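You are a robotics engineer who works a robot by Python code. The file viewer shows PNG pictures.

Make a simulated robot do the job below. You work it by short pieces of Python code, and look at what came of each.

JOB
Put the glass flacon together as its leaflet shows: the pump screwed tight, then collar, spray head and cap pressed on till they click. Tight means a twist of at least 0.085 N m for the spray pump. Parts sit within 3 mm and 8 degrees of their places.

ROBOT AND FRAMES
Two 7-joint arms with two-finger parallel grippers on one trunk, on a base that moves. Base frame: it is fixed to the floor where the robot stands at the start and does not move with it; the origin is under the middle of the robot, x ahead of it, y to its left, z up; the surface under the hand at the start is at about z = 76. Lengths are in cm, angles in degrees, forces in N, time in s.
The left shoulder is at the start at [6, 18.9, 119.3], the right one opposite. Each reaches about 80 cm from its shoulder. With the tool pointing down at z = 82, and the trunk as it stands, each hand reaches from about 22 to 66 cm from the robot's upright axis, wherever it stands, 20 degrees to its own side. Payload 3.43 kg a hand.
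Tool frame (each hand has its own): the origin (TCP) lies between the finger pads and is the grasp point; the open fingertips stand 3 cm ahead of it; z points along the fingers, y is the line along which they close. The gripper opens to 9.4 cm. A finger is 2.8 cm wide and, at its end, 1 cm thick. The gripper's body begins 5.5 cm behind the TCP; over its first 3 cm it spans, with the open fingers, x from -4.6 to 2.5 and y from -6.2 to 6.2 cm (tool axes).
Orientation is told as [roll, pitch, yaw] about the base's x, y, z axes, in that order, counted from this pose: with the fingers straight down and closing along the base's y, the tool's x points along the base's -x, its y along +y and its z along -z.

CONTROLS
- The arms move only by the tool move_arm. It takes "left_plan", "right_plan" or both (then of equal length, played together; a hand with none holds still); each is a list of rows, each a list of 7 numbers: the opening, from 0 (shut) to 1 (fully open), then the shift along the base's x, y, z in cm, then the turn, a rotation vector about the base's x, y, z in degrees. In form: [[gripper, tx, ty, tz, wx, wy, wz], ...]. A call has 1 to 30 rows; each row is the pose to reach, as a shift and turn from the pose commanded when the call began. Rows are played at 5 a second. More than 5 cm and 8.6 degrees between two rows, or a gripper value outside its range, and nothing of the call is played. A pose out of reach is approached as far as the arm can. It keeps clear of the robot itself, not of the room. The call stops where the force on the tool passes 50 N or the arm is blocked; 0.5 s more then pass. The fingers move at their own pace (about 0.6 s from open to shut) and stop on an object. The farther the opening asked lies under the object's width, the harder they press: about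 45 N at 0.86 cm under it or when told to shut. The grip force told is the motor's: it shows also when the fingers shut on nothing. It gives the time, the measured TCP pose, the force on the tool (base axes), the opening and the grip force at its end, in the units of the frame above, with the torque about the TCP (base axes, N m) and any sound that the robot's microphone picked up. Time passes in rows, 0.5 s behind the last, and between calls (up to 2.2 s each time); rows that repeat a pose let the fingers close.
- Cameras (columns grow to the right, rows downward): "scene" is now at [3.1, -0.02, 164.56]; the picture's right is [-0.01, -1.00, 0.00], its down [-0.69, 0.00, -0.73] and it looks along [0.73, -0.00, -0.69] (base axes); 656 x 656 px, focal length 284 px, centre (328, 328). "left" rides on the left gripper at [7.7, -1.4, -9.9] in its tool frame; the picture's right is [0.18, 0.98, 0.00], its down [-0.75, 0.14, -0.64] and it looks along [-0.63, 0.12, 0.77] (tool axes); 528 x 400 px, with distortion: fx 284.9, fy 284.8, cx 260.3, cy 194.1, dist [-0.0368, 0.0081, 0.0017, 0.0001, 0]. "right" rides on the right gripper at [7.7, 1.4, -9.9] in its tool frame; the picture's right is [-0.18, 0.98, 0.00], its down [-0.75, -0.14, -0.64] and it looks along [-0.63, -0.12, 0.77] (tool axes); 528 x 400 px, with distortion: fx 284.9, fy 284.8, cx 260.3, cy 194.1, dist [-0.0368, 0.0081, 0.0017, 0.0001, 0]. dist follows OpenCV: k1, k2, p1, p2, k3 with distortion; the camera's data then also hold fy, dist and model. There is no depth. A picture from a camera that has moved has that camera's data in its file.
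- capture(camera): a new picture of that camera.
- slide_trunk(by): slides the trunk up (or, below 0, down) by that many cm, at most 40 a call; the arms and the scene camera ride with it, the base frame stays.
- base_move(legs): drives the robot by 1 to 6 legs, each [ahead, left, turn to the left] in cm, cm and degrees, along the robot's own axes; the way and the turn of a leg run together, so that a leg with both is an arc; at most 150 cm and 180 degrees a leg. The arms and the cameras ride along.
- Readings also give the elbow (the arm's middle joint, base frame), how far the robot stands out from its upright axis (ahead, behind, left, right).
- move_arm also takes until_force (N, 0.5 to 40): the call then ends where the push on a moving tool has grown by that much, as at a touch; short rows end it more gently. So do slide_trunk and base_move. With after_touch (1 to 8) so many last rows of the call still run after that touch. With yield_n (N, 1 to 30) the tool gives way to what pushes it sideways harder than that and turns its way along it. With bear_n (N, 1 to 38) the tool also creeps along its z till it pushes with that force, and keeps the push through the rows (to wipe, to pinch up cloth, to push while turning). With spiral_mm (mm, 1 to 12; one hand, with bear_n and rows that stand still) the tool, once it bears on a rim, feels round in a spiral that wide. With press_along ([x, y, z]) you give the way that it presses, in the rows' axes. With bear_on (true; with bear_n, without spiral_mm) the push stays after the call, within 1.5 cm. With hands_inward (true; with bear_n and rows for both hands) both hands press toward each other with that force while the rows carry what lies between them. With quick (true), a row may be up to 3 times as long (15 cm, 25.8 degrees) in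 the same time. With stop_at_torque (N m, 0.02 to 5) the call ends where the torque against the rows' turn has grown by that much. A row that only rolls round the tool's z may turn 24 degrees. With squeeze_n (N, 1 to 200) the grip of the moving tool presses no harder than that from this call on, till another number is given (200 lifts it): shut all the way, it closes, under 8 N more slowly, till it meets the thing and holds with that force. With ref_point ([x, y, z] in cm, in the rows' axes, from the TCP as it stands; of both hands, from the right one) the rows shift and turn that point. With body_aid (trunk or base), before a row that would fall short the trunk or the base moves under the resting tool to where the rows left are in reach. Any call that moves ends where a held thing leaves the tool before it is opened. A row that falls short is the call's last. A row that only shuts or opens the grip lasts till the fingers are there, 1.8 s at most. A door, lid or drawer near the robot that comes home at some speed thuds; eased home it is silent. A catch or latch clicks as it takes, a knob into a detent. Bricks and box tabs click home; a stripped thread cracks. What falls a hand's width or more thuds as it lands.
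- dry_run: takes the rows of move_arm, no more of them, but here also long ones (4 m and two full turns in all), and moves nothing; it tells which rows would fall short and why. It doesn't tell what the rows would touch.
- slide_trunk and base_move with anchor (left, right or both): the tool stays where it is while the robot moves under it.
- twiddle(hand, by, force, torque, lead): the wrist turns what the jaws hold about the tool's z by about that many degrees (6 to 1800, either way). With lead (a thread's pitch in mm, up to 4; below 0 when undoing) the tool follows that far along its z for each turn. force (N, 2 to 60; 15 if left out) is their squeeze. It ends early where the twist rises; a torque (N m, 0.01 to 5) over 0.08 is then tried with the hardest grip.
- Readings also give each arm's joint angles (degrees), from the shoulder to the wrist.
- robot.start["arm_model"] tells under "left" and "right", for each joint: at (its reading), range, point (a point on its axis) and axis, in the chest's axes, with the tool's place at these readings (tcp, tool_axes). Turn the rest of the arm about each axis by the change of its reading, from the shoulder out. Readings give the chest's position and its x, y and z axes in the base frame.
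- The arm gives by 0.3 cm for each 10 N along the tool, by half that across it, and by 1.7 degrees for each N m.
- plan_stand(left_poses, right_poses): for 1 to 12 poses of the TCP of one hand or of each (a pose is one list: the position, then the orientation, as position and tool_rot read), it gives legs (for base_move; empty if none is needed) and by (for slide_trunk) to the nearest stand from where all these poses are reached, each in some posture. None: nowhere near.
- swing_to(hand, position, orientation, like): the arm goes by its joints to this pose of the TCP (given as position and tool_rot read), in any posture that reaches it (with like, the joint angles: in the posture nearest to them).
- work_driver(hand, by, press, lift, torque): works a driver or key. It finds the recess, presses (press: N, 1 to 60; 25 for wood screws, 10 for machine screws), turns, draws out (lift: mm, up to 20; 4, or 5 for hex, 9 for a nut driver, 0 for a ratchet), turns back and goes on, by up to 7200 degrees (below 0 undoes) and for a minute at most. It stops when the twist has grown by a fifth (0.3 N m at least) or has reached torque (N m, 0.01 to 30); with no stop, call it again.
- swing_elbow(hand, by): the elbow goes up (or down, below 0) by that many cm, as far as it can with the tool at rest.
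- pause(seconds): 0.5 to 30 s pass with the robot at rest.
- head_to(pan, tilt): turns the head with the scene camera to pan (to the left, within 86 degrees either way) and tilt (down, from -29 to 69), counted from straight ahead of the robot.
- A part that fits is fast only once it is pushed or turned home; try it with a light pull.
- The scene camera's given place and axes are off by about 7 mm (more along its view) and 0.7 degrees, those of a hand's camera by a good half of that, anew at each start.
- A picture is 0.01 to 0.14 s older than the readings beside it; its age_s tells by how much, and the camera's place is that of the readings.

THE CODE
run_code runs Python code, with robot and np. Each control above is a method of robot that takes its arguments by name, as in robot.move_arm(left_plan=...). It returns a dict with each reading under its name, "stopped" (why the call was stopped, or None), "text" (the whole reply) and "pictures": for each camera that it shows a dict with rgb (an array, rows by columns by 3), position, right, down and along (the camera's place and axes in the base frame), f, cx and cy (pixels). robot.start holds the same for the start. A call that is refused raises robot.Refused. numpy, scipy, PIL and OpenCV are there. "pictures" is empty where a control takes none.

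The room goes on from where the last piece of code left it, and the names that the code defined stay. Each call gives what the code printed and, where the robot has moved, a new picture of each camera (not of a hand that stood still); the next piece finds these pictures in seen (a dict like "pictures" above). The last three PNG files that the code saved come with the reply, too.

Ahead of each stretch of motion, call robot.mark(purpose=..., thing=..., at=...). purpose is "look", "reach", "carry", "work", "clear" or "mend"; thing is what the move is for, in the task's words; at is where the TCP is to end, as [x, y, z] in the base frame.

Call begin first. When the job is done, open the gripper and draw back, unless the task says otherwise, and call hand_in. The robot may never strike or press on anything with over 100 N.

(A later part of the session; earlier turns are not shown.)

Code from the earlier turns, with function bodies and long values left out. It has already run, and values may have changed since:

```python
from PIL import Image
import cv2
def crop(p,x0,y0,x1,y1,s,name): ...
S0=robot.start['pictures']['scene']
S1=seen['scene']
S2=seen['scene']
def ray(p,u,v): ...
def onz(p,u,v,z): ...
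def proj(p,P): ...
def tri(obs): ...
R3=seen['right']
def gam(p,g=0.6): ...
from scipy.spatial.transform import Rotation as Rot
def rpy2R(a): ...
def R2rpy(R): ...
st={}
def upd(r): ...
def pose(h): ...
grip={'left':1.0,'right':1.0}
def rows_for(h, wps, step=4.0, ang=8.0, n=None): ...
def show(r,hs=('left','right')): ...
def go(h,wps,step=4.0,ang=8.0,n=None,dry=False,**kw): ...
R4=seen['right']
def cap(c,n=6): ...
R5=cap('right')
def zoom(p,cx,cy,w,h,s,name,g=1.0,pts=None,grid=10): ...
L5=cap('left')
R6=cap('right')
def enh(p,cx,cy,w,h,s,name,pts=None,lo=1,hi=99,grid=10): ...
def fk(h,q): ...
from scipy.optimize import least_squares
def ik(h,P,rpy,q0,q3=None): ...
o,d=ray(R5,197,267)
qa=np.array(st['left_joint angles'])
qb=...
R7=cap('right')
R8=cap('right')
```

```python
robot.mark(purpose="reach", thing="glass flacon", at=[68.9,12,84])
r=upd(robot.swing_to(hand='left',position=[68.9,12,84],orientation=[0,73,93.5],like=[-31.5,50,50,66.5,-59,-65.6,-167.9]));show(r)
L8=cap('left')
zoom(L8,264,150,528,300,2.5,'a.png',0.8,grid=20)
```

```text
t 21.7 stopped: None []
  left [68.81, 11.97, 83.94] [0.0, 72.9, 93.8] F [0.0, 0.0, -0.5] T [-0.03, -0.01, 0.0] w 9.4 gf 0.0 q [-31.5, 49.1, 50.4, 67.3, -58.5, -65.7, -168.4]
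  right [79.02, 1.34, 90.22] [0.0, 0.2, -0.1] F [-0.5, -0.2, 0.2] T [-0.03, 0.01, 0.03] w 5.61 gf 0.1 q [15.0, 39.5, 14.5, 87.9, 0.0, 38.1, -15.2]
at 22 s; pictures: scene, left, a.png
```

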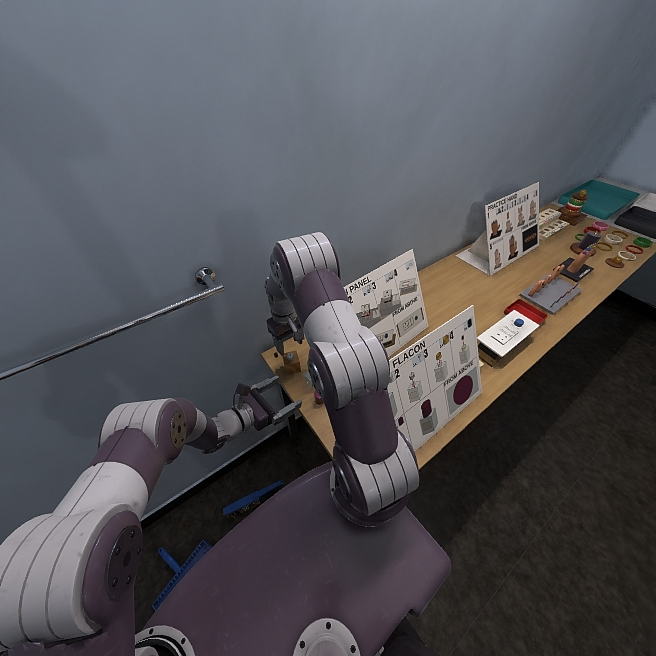

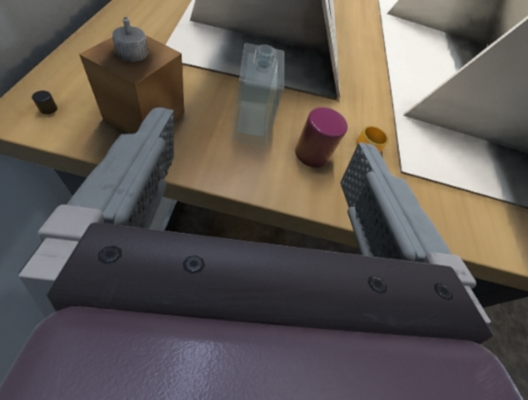

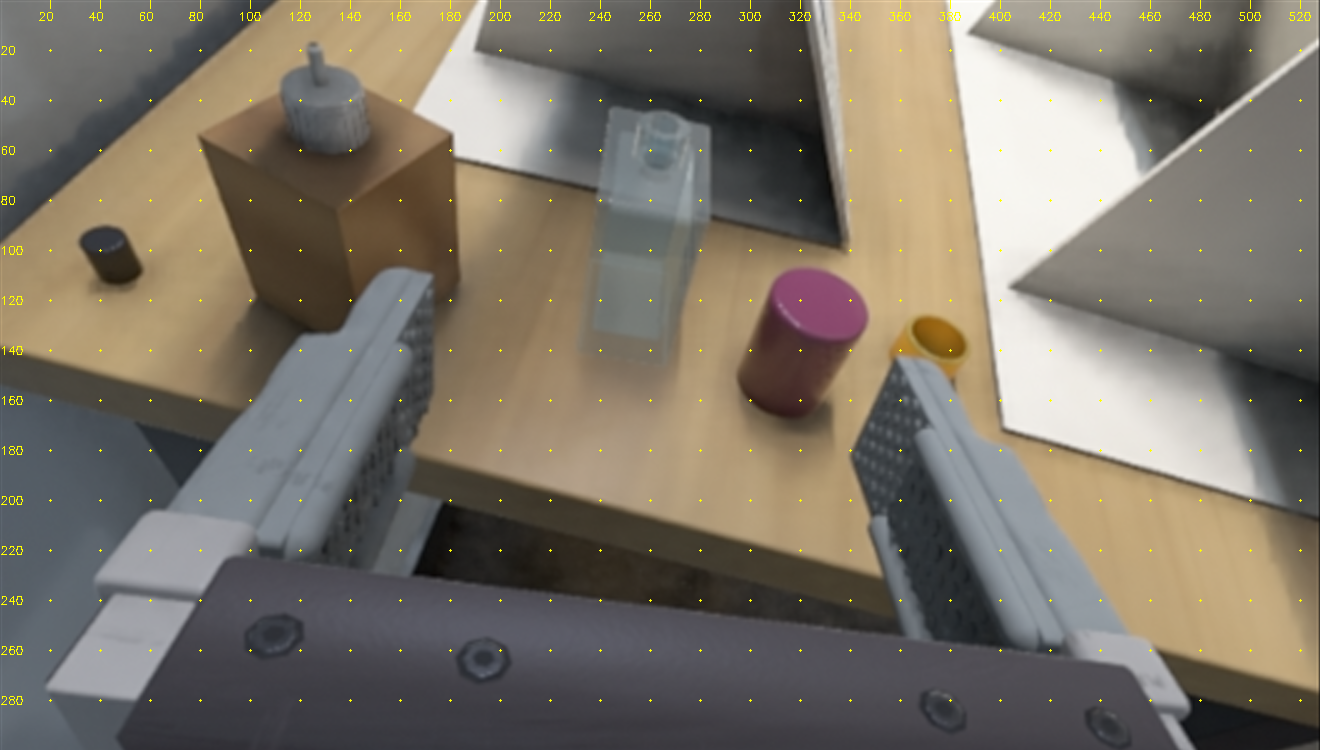

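```python
R8b=cap('right')
def t2w(p,X): return np.array(X,float)@p['tR'].T+p['tp']
def tips(p):
    w=p['w']/2
    return proj(p,t2w(p,[[x,y,3] for y in(-w,w) for x in(1.4,-1.4)]))
def side(names,out):
    ims=[Image.open(n) for n in names];W=sum(i.width for i in ims);H=max(i.height for i in ims)
    o=Image.new('RGB',(W,H));x=0
    for i in ims:o.paste(i,(x,0));x+=i.width
    o.save(out)
import os
def multi(items,out,fn=None):
    ns=[]
    for i,it in enumerate(items):
        n=f'/tmp/_m{i}.bmp';p,cx,cy,w,h,s=it[:6];pts=it[6] if len(it)>6 else None
        if fn=='enh': enh(p,cx,cy,w,h,s,n,pts)
        else: zoom(p,cx,cy,w,h,s,n,0.75,pts)
        ns.append(n)
    side(ns,out)
print(tips(L8),tips(R7),tips(R8b))
multi([(L8,160,150,70,110,9,tips(L8)),(L8,360,180,70,110,9,tips(L8))],'a.png')
multi([(R6,160,185,70,110,9,tips(R6)),(R7,365,155,70,110,9,tips(R7))],'b.png')
multi([(R8b,190,180,70,110,9,tips(R8b)),(R8b,325,160,70,110,9,tips(R8b))],'c.png')
for p in (R5,R6,R7,R8,R8b,L5,L8):
    print(p['tR'].T@(p['position']-p['tp']),p['tR'].T@p['along'],p['tR'].T@p['right'])
```

```text
[[171.33  108.048]
 [171.745 156.989]
 [357.073 140.181]
 [337.953 182.445]] [[161.993 145.013]
 [181.597 187.349]
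 [350.778 112.572]
 [350.139 161.72 ]] [[197.921 135.891]
 [213.553 178.966]
 [308.25  117.076]
 [312.265 164.077]]
[ 7.689  1.511 -9.897] [-0.629 -0.118  0.768] [-0.187  0.982 -0.002]
[ 7.626  1.442 -9.992] [-0.63  -0.119  0.767] [-0.187  0.982 -0.001]
[ 7.669  1.55  -9.614] [-0.631 -0.118  0.766] [-0.185  0.983 -0.001]
[ 7.638  1.484 -9.974] [-0.629 -0.12   0.768] [-0.185  0.983  0.002]
[ 7.738  1.627 -9.983] [-0.633 -0.119  0.765] [-0.183  0.983  0.001]
[ 7.805 -1.447 -9.975] [-0.632  0.117  0.766] [0.184 0.983 0.002]
[ 7.577 -1.559 -9.992] [-0.63   0.119  0.768] [ 0.185  0.983 -0.001]
at 22 s; pictures: a.png, b.png, c.png
```

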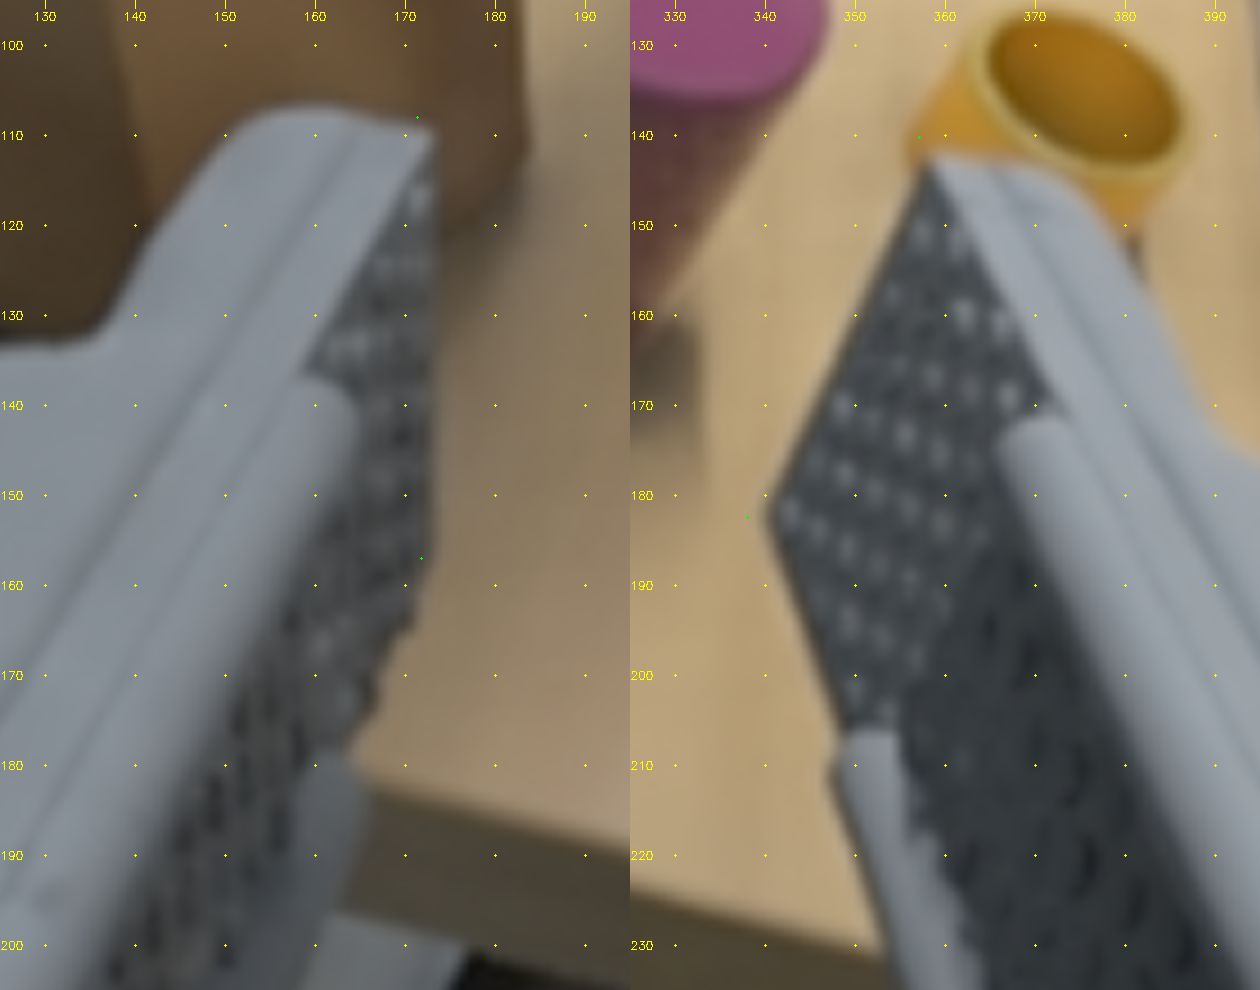

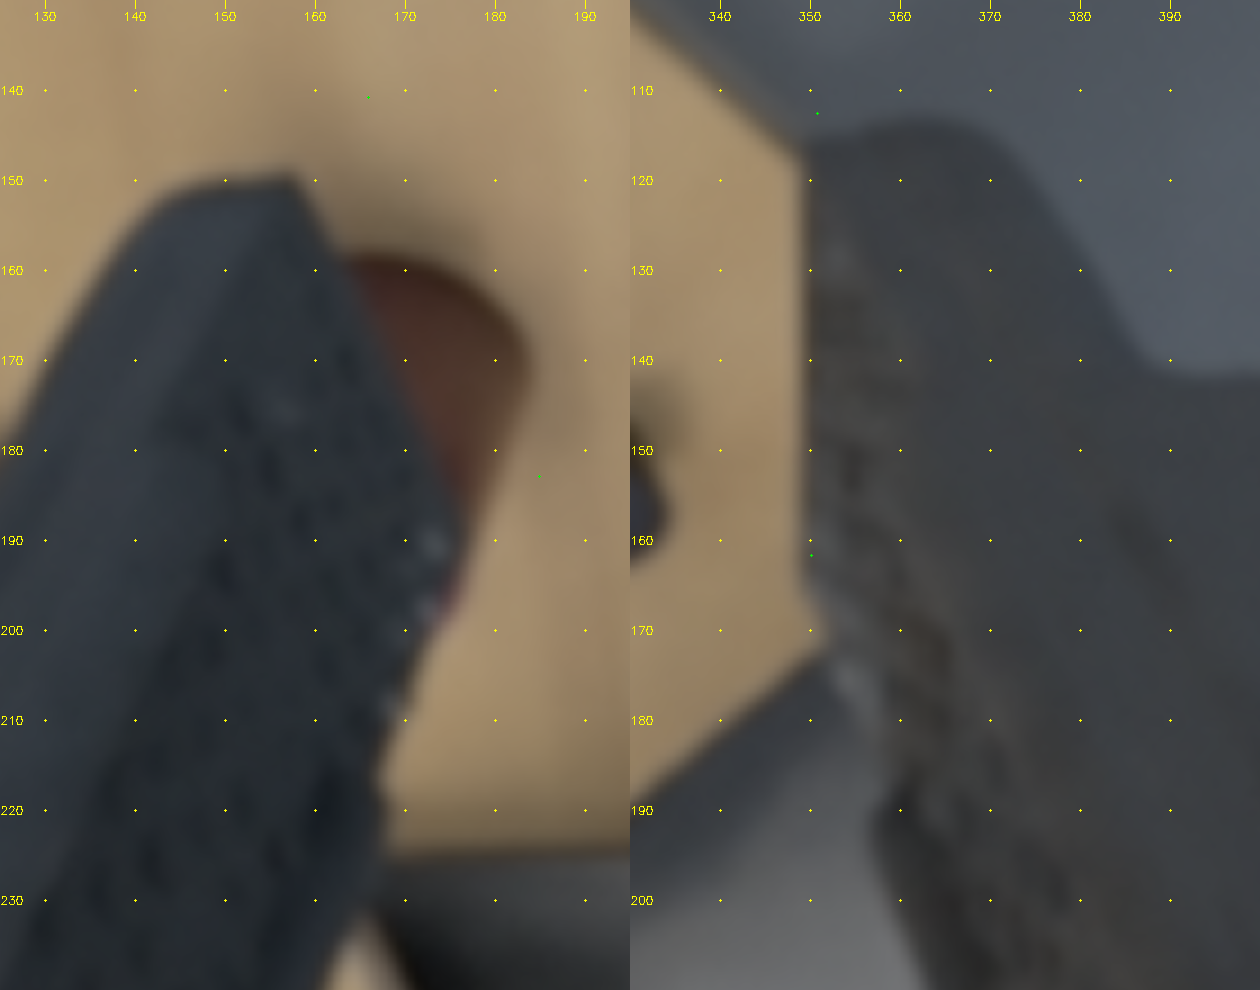

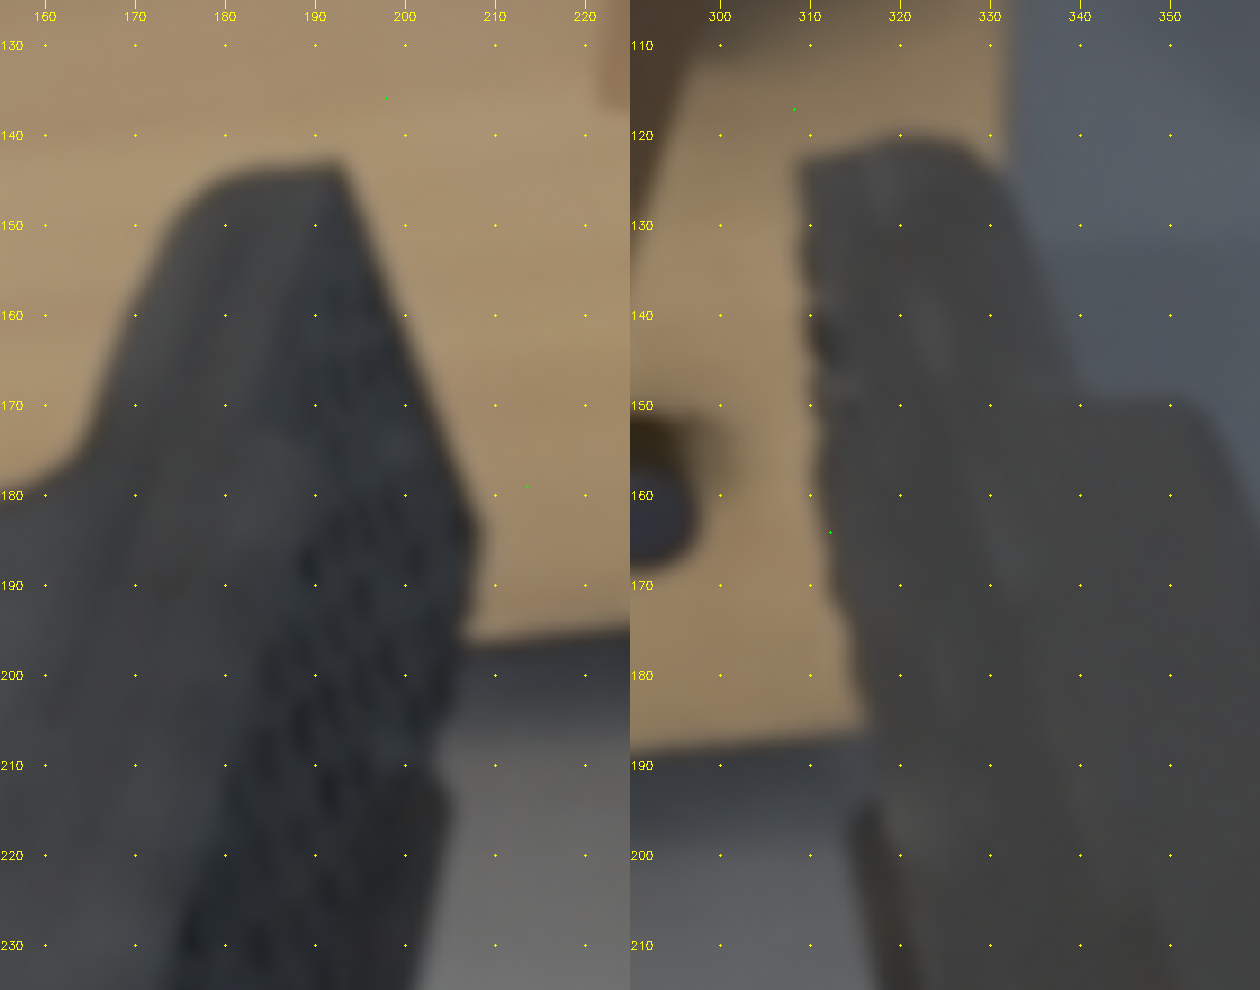

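```python
def nomcam(h):
    s=1 if h=='right' else -1
    az=np.radians(10.68);el=np.radians(39.88)
    c=np.array([7.69,s*1.45,-9.9]);u=np.array([np.cos(az),s*np.sin(az),0])
    al=-u*np.sin(el)+np.array([0,0,np.cos(el)]);ri=np.array([-s*np.sin(az),np.cos(az),0]);dn=np.cross(al,ri)
    return c,np.stack([ri,dn,al],1)
NOM={h:nomcam(h) for h in('left','right')}
def toolpose(p,h):
    Rc=np.stack([p['right'],p['down'],p['along']],1);U,_,Vt=np.linalg.svd(Rc);Rc=U@Vt
    c,Q=NOM[h];R=Rc@Q.T
    return p['position']-R@c,R
for n,p,h in [('R5',R5,'right'),('R6',R6,'right'),('R7',R7,'right'),('R8',R8,'right'),('R8b',R8b,'right'),('L8',L8,'left')]:
    a,b=toolpose(p,h);p['h']=h;print(n,a,R2rpy(b),p['tp'],R2rpy(p['tR']))
g1=cv2.cvtColor(R8['f32'],cv2.COLOR_RGB2GRAY)[10:115,60:340];g2=cv2.cvtColor(R8b['f32'],cv2.COLOR_RGB2GRAY)[10:115,60:340]
w=np.eye(2,3,dtype=np.float32);print(cv2.findTransformECC(g1,g2,w,cv2.MOTION_TRANSLATION))
for i in range(3):
    q=robot.capture(camera='right')['pictures']['right'];print(q['position'],q['along']*100)
multi([(L8,110,75,170,140,7)],'a.png')
multi([(L8,260,95,80,120,8),(R7,150,105,90,120,8)],'b.png','enh')
multi([(R7,275,140,130,110,6),(R8b,262,110,100,140,6)],'c.png')
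```

```text
R5 [74.176 11.638 99.98 ] [ -0.295   0.13  -79.982] [74.11 11.62 99.99] [ -0.4   0.1 -79.9]
R6 [74.089 11.701 92.046] [ -0.138   0.058 -80.021] [74.09 11.77 91.95] [ -0.2   0.1 -79.9]
R7 [76.543  5.411 91.956] [  0.12    0.009 -44.761] [76.44  5.36 92.23] [  0.1   0.1 -44.8]
R8 [79.033  1.371 90.269] [ 0.009  0.158 -0.374] [78.99  1.35 90.2 ] [ 0.1  0.1 -0.4]
R8b [79.007  1.517 90.33 ] [-0.101  0.021  0.033] [79.02  1.34 90.22] [-0.   0.2 -0.1]
L8 [68.903 12.096 83.862] [-0.043 72.923 93.678] [68.81 11.97 83.94] [ 0.  72.9 93.8]
(0.9986018136709489, array([[ 1.   ,  0.   ,  0.245],
       [ 0.   ,  1.   , -1.137]], dtype=float32))
[ 71.32   2.98 100.23] [ 62.99 -11.98 -76.74]
[ 71.32   2.98 100.23] [ 62.99 -11.98 -76.74]
[ 71.32   2.98 100.23] [ 62.99 -11.98 -76.74]
at 22 s; pictures: a.png, b.png, c.png
```

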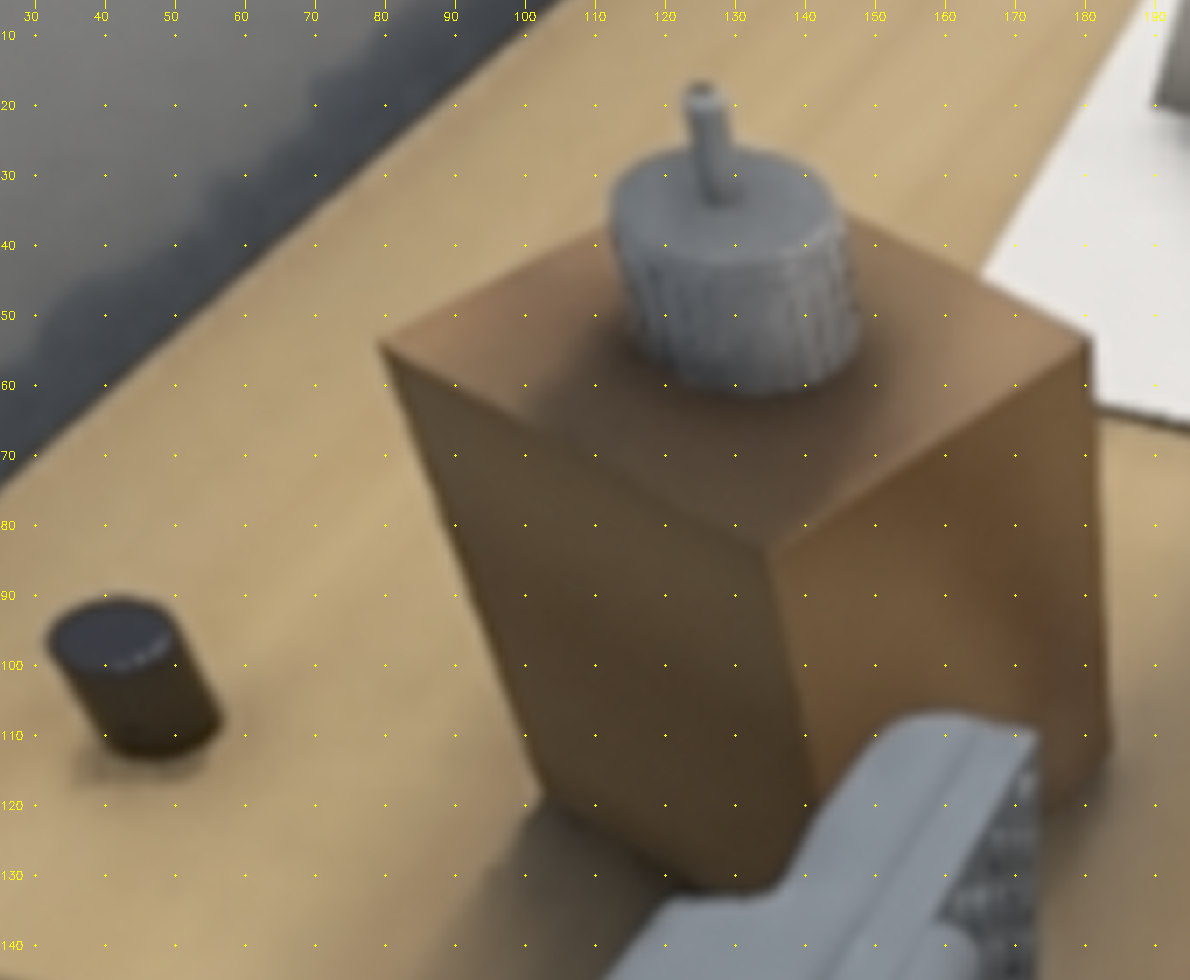

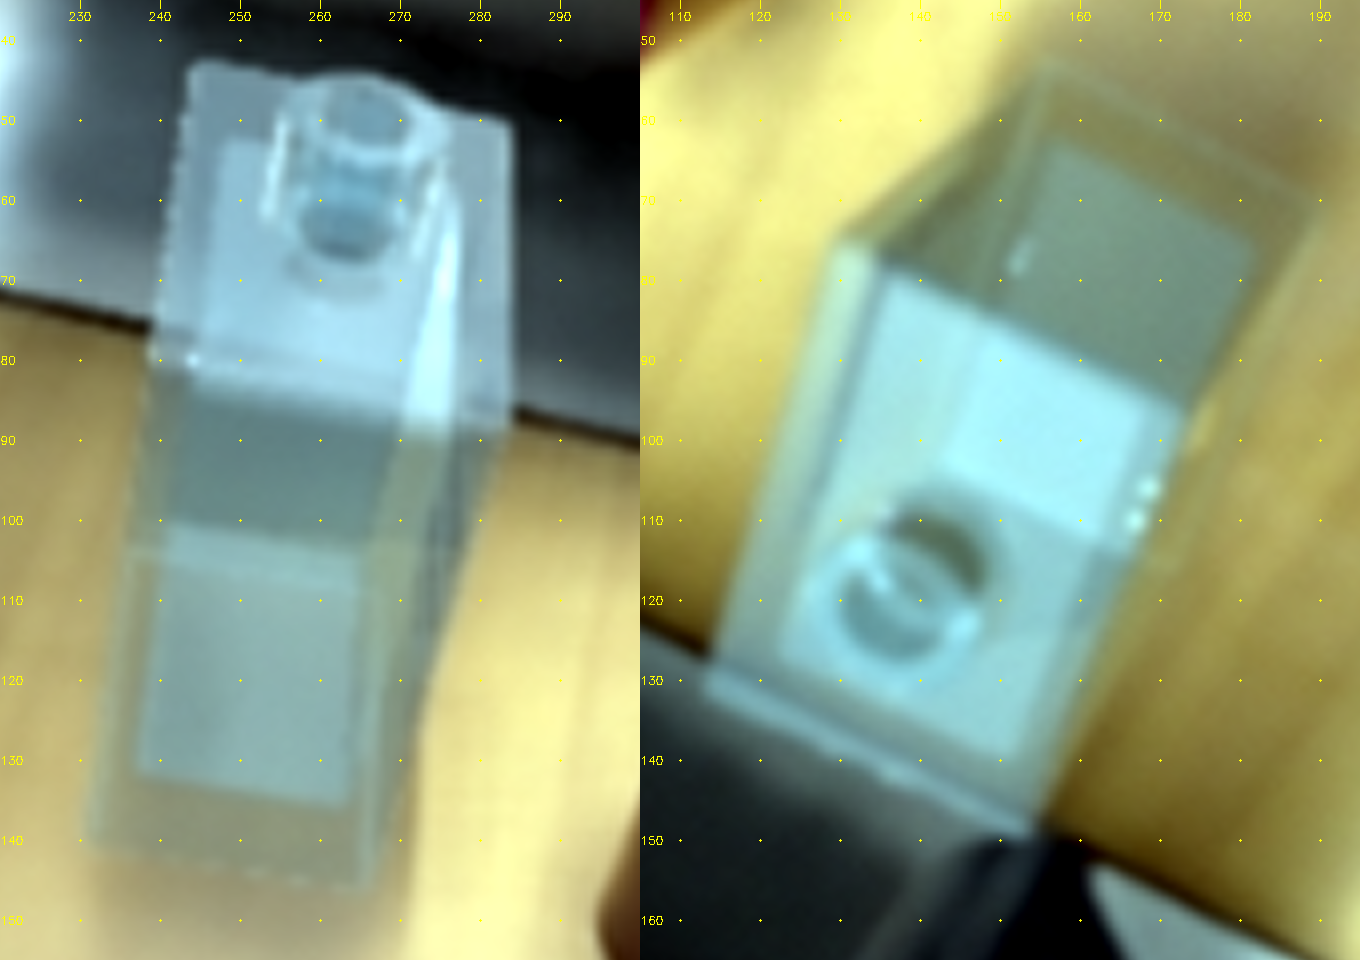

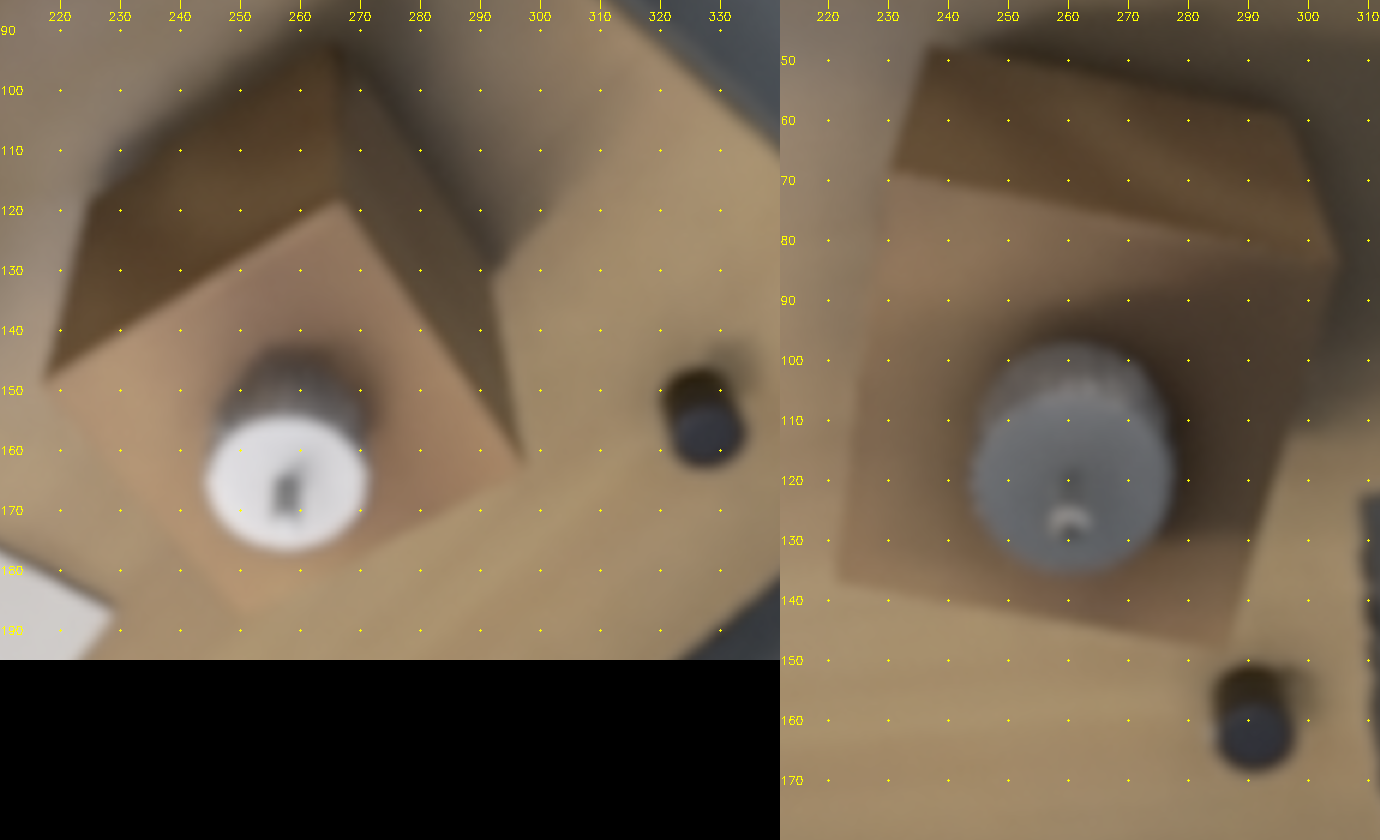

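```python
OBS={
'R5':dict(A=(289,114),B=(322.8,126.5),a=(293,135),b=(332,149.3),c=(276,169.5),d=(312,182.5),pump=(304.5,166.3),fa=(208.7,157),fb=(235.5,155),fc=(241.8,189.3),fd=(215.3,191.8),neck=(224,180),cap=(177.5,150.3),pl=(304.5,185.5)),
'R6':dict(A=(295.5,146.3),B=(336.5,159),a=(302.3,178.8),b=(349.7,194.7),c=(280.5,216.5),pump=(315.8,215.8),fa=(197,203.5),fb=(230.5,201),fc=(238.7,237.7),fd=(207,240),neck=(217,230),pl=(312.5,224)),
'R7':dict(A=(265.5,91),B=(292,131.5),C=(225,118.5),a=(267,118),b=(297.8,163),c=(217,149),d=(250.5,187.5),pump=(257.8,165.3),head=(328.3,157.8),fa=(129.3,73.5),fb=(173.5,96.3),fc=(155,150.5),fd=(112.5,131.5),FA=(155,52),FB=(190,70),neck=(137,121),cap=(80.7,35),pl=(229.3,187)),
'R8b':dict(C=(236.3,47.5),A=(297,59.5),c=(230.3,68.5),a=(305.3,84),d=(221.3,136.8),b=(286.7,148.3),pump=(260.7,120),stem=(260.2,128),head=(291.3,162.8),pl=(174.5,118.5)),
'L8':dict(b=(78.8,54),a=(134.5,83.3),c=(181,53.3),B=(103,119),C=(184,111.5),pump=(128.2,34.2),stem=(125.3,18),head=(41,95.7),fb=(238.5,81),fa=(284,89),fc=(244,42.3),fd=(284,50),FB=(230.5,141),FA=(267,147),neck=(265.5,50),cap=(327.3,121.5))}
V=dict(R5=R5,R6=R6,R7=R7,R8b=R8b,L8=L8)
FING=[('left',9.4,[(173.3,109.3),(173.3,157.5),(358.3,142.0),(340,182)],[1,.4,1,1]),('right',9.39,[(158,149),(177,189.5),(349,115.5),(349,164)],[1,.6,1,.4]),('right',5.61,[(193.2,142.2),(209,184),(308.3,122.3),(312,169)],[1,1,1,.2])]
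def rv(v): return Rot.from_rotvec(np.radians(v)).as_matrix()
def camT(h,m):
    c,Q=NOM[h];return c+m[:3],rv(m[3:])@Q
K1=dict(f=284.9,fy=284.8,cx=260.3,cy=194.1,dist=np.array([-0.0368,0.0081,0.0017,0.0001,0]))
def mkcam(o,Q,src=None):
    d=dict(K1,position=o,right=Q[:,0],down=Q[:,1],along=Q[:,2])
    if src is not None: d['rgb']=src['rgb'];d['f32']=src['f32']
    return d
def camW(p,m,dv=np.zeros(6)):
    t,R=toolpose(p,p['h']);t=t+dv[:3];R=rv(dv[3:])@R;c,Q=camT(p['h'],m)
    d=mkcam(t+R@c,R@Q,p);d['tp']=t;d['tR']=R;return d
def Rz(a): return rv([0,0,a])
P0=dict(mright=np.zeros(6),mleft=np.zeros(6),zt=[76.],blk=[79,1.4,-21,2.4,82.1],pump=[79,1.4,83.4],stem=[84.4],fl=[69.7,-.6,3.5,1.6,2.6,82.1],neck=[83.1],cap=[64,1,80],head=[87,2.4,77.5],pl=[80.4,-6.7,76.2],fing=[1.35,3.0,0])
for v in V:P0['d'+v]=np.zeros(6)
def pack(P,keys): return np.concatenate([np.array(P[k],float) for k in keys])
def unpack(x,P,keys):
    Q=dict(P);i=0
    for k in keys:n=len(P[k]);Q[k]=x[i:i+n];i+=n
    return Q
def mpts(P):
    o={};b=P['blk'];f=P['fl'];zt=P['zt'][0]
    for n,(sx,sy) in dict(a=(-1,1),b=(1,1),c=(-1,-1),d=(1,-1)).items():
        q=Rz(b[2])@[sx*b[3],sy*b[3],0]+[b[0],b[1],0];o[n]=q+[0,0,b[4]];o[n.upper()]=q+[0,0,zt]
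    for n,(sx,sy) in dict(fa=(-1,1),fb=(1,1),fc=(1,-1),fd=(-1,-1)).items():
        q=Rz(f[2])@[sx*f[3],sy*f[4],0]+[f[0],f[1],0];o[n]=q+[0,0,f[5]];o[n.upper()]=q+[0,0,zt]
    o['neck']=np.array([f[0],f[1],P['neck'][0]]);o['stem']=np.array([P['pump'][0],P['pump'][1],P['stem'][0]])
    for k in('pump','cap','head','pl'):o[k]=np.array(P[k][:3],float)
    return o
def fres(P):
    e=[]
    for h,w,px,wt in FING:
        c=mkcam(*camT(h,P['m'+h]));fx,fz,dw=P['fing']
        e+=list(((proj(c,[[x,y,fz] for y in(-w/2-dw,w/2+dw) for x in(fx,-fx)])-px)*np.array(wt)[:,None]).ravel()/.5)
    e+=[(P['fing'][1]-3)/.04,P['fing'][2]/.05]
    for h in('left','right'):e+=list(P['m'+h]/np.array([.3]*3+[.35]*3))
    return e
def res(x):
    P=unpack(x,P0,keys);o=mpts(P);e=fres(P)
    for v,ob in OBS.items():
        c=camW(V[v],P['m'+V[v]['h']],P['d'+v])
        e+=list((proj(c,[o[k] for k in ob])-np.array(list(ob.values()))).ravel()/.5)
        e+=list(P['d'+v]/np.array([.05]*3+[.08]*3))
    return np.array(e)
keys=list(P0)
s=least_squares(res,pack(P0,keys),loss='soft_l1');P1=unpack(s.x,P0,keys)
sd=unpack(np.sqrt(np.diag(np.linalg.inv(s.jac.T@s.jac))),P0,keys)
print(np.sqrt(np.mean(s.fun**2)))
for k in keys:print(k,P1[k],sd[k])
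```

```text
0.728442086340585
mright [-0.173  0.266  0.392 -0.054  0.592  0.054] [0.069 0.045 0.097 0.133 0.166 0.152]
mleft [-0.03  -0.152 -0.18   0.182 -0.061  0.053] [0.077 0.068 0.094 0.225 0.252 0.138]
zt [75.961] [0.128]
blk [ 79.135   1.769 -21.749   2.365  81.703] [0.052 0.06  0.231 0.014 0.096]
pump [79.133  1.744 83.027] [0.054 0.062 0.098]
stem [84.069] [0.095]
fl [70.098  0.057  4.612  1.586  2.468 82.005] [0.047 0.08  0.309 0.016 0.024 0.102]
neck [83.118] [0.101]
cap [64.244  1.967 79.743] [0.081 0.109 0.144]
head [86.487  3.313 77.34 ] [0.109 0.077 0.146]
pl [80.651 -6.341 76.068] [0.089 0.137 0.209]
fing [1.341 3.008 0.04 ] [0.016 0.037 0.028]
dR5 [ 0.014  0.022 -0.028  0.034 -0.023  0.006] [0.042 0.046 0.053 0.083 0.078 0.075]
dR6 [-0.038  0.011 -0.012  0.012  0.014 -0.003] [0.041 0.042 0.043 0.077 0.077 0.076]
dR7 [-0.045 -0.003  0.028 -0.01   0.019 -0.009] [0.041 0.034 0.044 0.075 0.078 0.074]
dR8b [ 0.041 -0.026 -0.003 -0.005 -0.028  0.004] [0.052 0.051 0.045 0.078 0.084 0.077]
dL8 [ 0.02  -0.004  0.015  0.002 -0.013  0.002] [0.044 0.045 0.047 0.079 0.079 0.078]
at 22 s; pictures: none, as the robot has not moved
```

```python
M={'right':P1['mright'].copy(),'left':P1['mleft'].copy()}
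cl=mkcam(*camT('left',M['left']))
for u,v in[(151,109),(136,132),(120,134),(68,203),(60,205),(38,232),(90,223),(452,266),(400,178),(448,253)]:
    o,d=ray(cl,u,v);print((u,v),o+d*(1.35-o[0])/d[0])
def pose(h):
    p=robot.capture(camera=h)['pictures'][h];t,R=toolpose(p,h)
    t2,R2=np.array(st[h+'_position'],float),rpy2R(st[h+'_tool_rot'])
    return .8*t+.2*t2,Rot.from_rotvec(.25*Rot.from_matrix(R2@R.T).as_rotvec()).as_matrix()@R
_cap=cap
def cap(c,n=6):
    p=_cap(c,n);p['h']=c;return p
uF=np.array([np.sin(np.radians(4.6)),-np.cos(np.radians(4.6)),0]);F0=np.array([70.1,0.06,0])
LG=F0-uF*3.35+[0,0,80.1]
robot.mark(purpose="reach", thing="glass flacon", at=list(LG))
r=go('left',[(LG-uF*4.0+[0,0,0.8],[0,75,94.6],0.425)],step=1.2)
L9=cap('left')
c=camW(L9,M['left']);o=mpts(P1)
zoom(L9,264,150,528,300,2.5,'a.png',0.8,pts=proj(c,list(o.values())),grid=20)
enh(L9,262,120,130,170,7,'b.png',pts=proj(c,list(o.values())))
print(pose('left')[0],R2rpy(pose('left')[1]))
```

```text
(151, 109) [ 1.35  -5.699  2.672]
(136, 132) [ 1.35  -5.631  0.401]
(120, 134) [ 1.35  -6.144  0.06 ]
(68, 203) [ 1.35  -6.077 -4.06 ]
(60, 205) [ 1.35  -6.238 -4.179]
(38, 232) [ 1.35  -6.249 -5.215]
(90, 223) [ 1.35  -5.178 -4.694]
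(452, 266) [ 1.35   5.858 -4.605]
(400, 178) [1.35  5.943 0.158]
(448, 253) [ 1.35   6.018 -4.056]
t 23.1 stopped: None []
  left [69.49, 7.33, 81.08] [1.0, 74.8, 95.1] F [-0.1, -0.5, 0.2] T [0.02, 0.02, -0.01] w 4.0 gf 0.2 q [-36.5, 60.8, 45.3, 56.3, -54.2, -63.8, -165.1]
[69.638  7.376 80.964] [ 0.834 74.663 94.915]
at 23 s; pictures: scene, left, a.png, b.png
```

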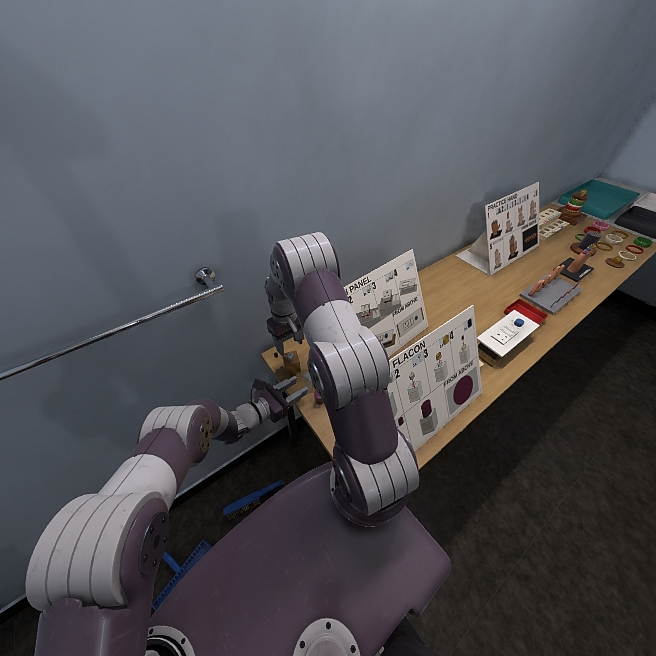

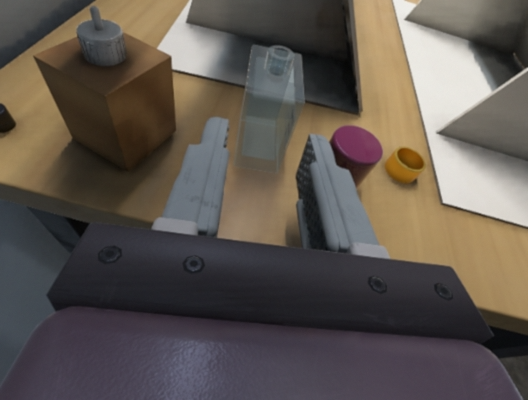

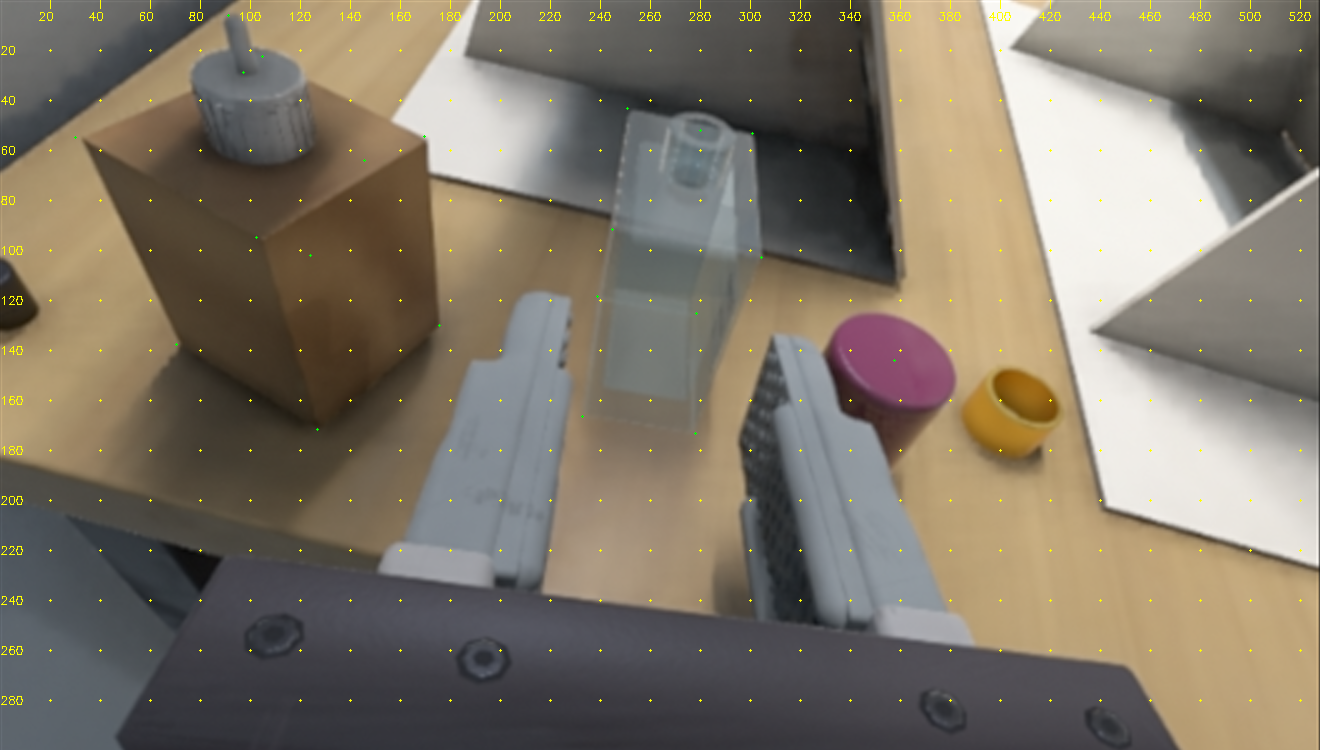

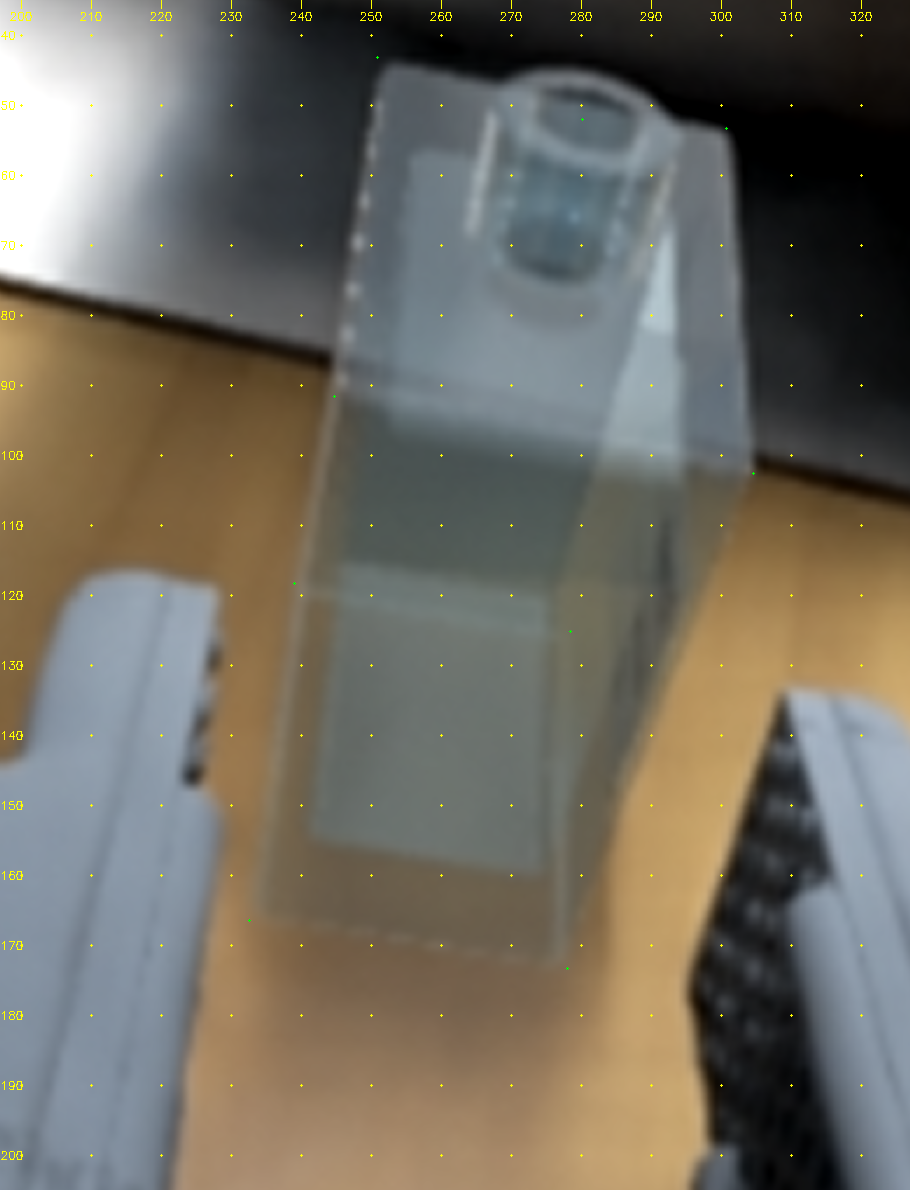

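```python
OBS['L9']=dict(fb=(245,91),fa=(304.8,102),fc=(251.5,43.7),fd=(301.3,53.3),FB=(233.3,166),FA=(278,172.5),neck=(280.8,52.4),b=(33,56.3),c=(170.8,55.5),a=(104,95),B=(72,138),A=(127.5,171),C=(175.5,130),pump=(99.5,29.5),cap=(357.3,144))
V['L9']=L9;P0=dict(P1);P0['dL9']=np.zeros(6);keys=list(P0)
FING.append(('left',4.0,[(228.3,118.5),(226,165),(309,133.2),(295.3,176)],[1,0,1,.7]))
s=least_squares(res,pack(P0,keys),loss='soft_l1');P1=unpack(s.x,P0,keys)
for k in keys:print(k,P1[k])
M={'right':P1['mright'].copy(),'left':P1['mleft'].copy()}
a=P1['fl'][2];uF=np.array([np.sin(np.radians(a)),-np.cos(np.radians(a)),0]);F0=np.array([P1['fl'][0],P1['fl'][1],0])
LG=F0-uF*3.5+[0,0,80.1]-P1['dL9'][:3]*[1,0,0]
robot.mark(purpose="reach", thing="glass flacon", at=list(LG))
r=go('left',[(LG,[0,75,90+a],None)],step=1.0,until_force=8)
if r['stopped'] is None:
    robot.mark(purpose="work", thing="hold the glass flacon", at=list(LG))
    r=upd(robot.move_arm(left_plan=[[0,0,0,0,0,0,0]]*2,squeeze_n=28));grip['left']=0;show(r)
L10=cap('left')
c=camW(L10,M['left']);o=mpts(P1)
enh(L10,272,150,150,190,6,'b.png',pts=proj(c,list(o.values())))
print(pose('left')[0],R2rpy(pose('left')[1]))
```

```text
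mright [-0.107  0.277  0.322 -0.033  0.511  0.037]
mleft [-0.018 -0.141 -0.285  0.243  0.097  0.094]
zt [75.986]
blk [ 79.153   1.753 -21.749   2.369  81.71 ]
pump [79.143  1.728 83.053]
stem [84.103]
fl [70.084  0.044  4.517  1.591  2.469 82.052]
neck [83.154]
cap [64.21   1.934 79.729]
head [86.526  3.302 77.359]
pl [80.669 -6.37  76.11 ]
fing [1.354 3.002 0.067]
dR5 [ 0.014  0.024 -0.027  0.036 -0.025  0.005]
dR6 [-0.041  0.014 -0.015  0.014  0.015 -0.003]
dR7 [-0.031 -0.017  0.028 -0.015  0.018 -0.002]
dR8b [ 0.07  -0.043 -0.008 -0.008 -0.033  0.002]
dL8 [-0.005 -0.023 -0.009  0.01   0.01  -0.009]
dL9 [ 0.008  0.047  0.039 -0.016 -0.034  0.004]
t 25.1 stopped: None []
  left [69.63, 3.42, 80.19] [-1.2, 75.2, 93.6] F [0.1, -0.2, 0.5] T [-0.03, 0.01, 0.01] w 4.0 gf 0.0 q [-40.8, 66.9, 41.1, 50.1, -50.6, -60.4, -163.0]
t 26.1 stopped: None []
  left [69.83, 3.44, 80.13] [-0.4, 75.0, 94.1] F [-0.6, -1.2, -0.6] T [0.02, -0.01, 0.03] w 3.15 gf 26.3 q [-40.9, 66.8, 41.0, 50.1, -50.8, -60.0, -162.7]
  right [79.03, 1.34, 90.22] [0.0, 0.2, -0.1] F [0.6, 0.0, 0.8] T [-0.01, 0.01, 0.0] w 5.61 gf 0.0 q [14.9, 39.4, 14.5, 87.9, -0.1, 38.1, -15.2]
[69.755  3.572 80.171] [-0.517 74.97  94.072]
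at 26 s; pictures: scene, left, b.png
```

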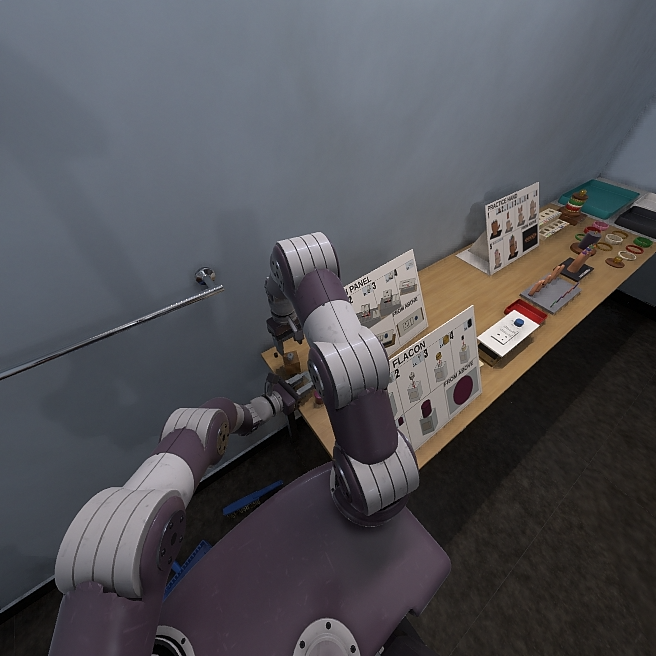

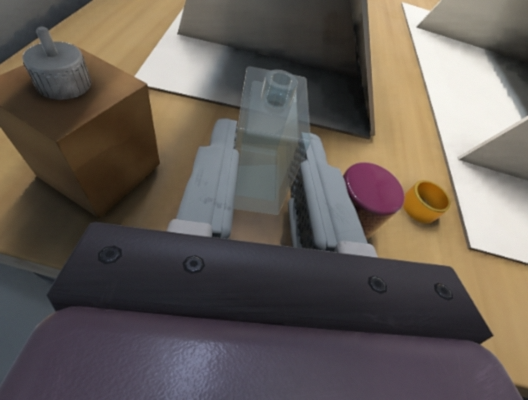

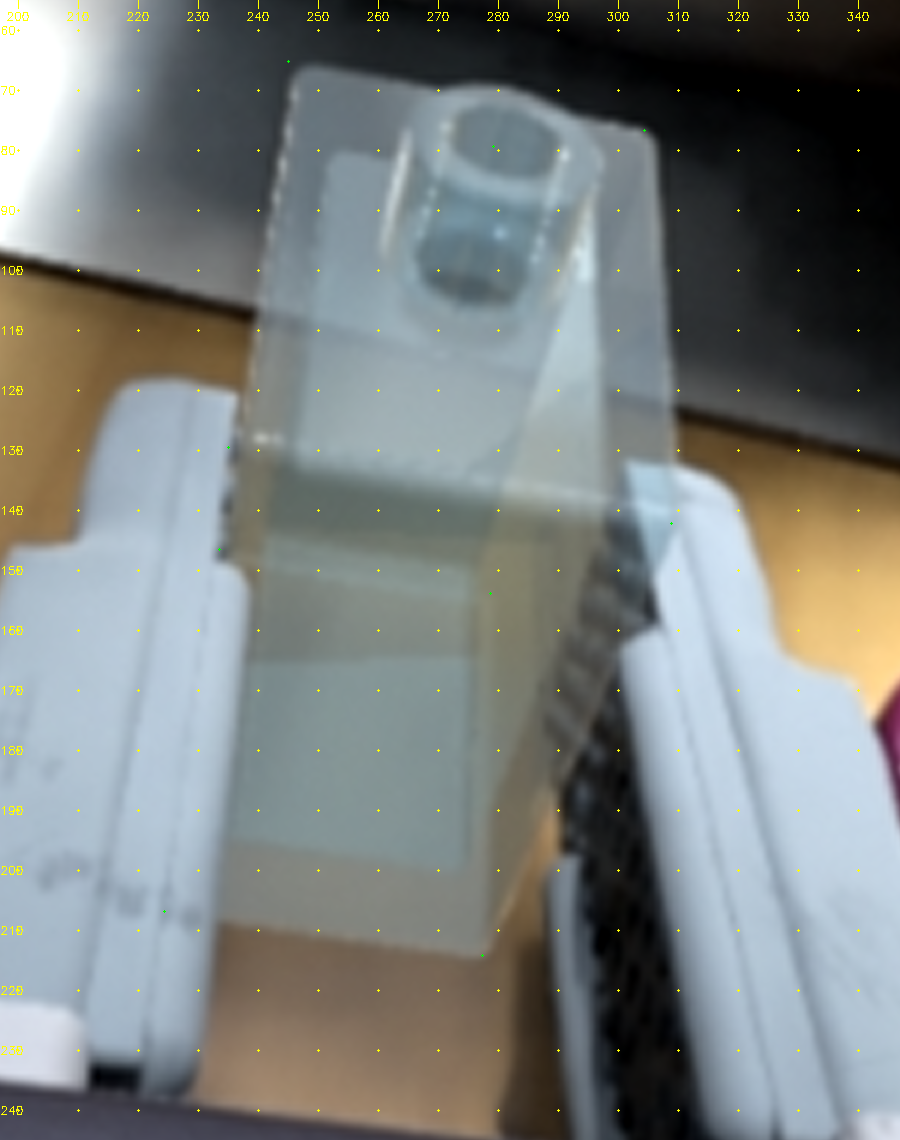

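```python
PU=np.array(P1['pump'])
robot.mark(purpose="reach", thing="spray pump", at=[PU[0],PU[1],85.0])
r=go('right',[([PU[0],PU[1],86.6],[0,0,0],0.34)],step=1.5)
R11=cap('right');L11=cap('left')
c=camW(R11,M['right']);o=mpts(P1)
def circ(c0,r,n=36,R=np.eye(3)):
    a=np.linspace(0,2*np.pi,n,endpoint=False);return np.array(c0)+np.stack([r*np.cos(a),r*np.sin(a),0*a],1)@R.T
def tipsT(h,w):
    fx,fz,dw=P1['fing'];return proj(mkcam(*camT(h,M[h])),[[x,y,fz] for y in(-w/2-dw,w/2+dw) for x in(fx,-fx)])
zoom(R11,256,135,140,130,8,'a.png',0.7,pts=np.vstack([proj(c,list(o.values())),proj(c,circ(PU,1.08)),tipsT('right',R11['w'])]))
print(pose('right')[0],R2rpy(pose('right')[1]))
```

```text
t 27.2 stopped: None []
  right [79.25, 1.69, 86.54] [-0.2, -0.1, -0.2] F [-0.6, -0.4, 0.4] T [0.01, 0.01, -0.04] w 3.21 gf 0.1 q [14.5, 43.6, 16.3, 86.2, -0.3, 33.6, -14.4]
[79.173  1.686 86.591] [-0.179 -0.187 -0.135]
at 27 s; pictures: scene, right, a.png
```

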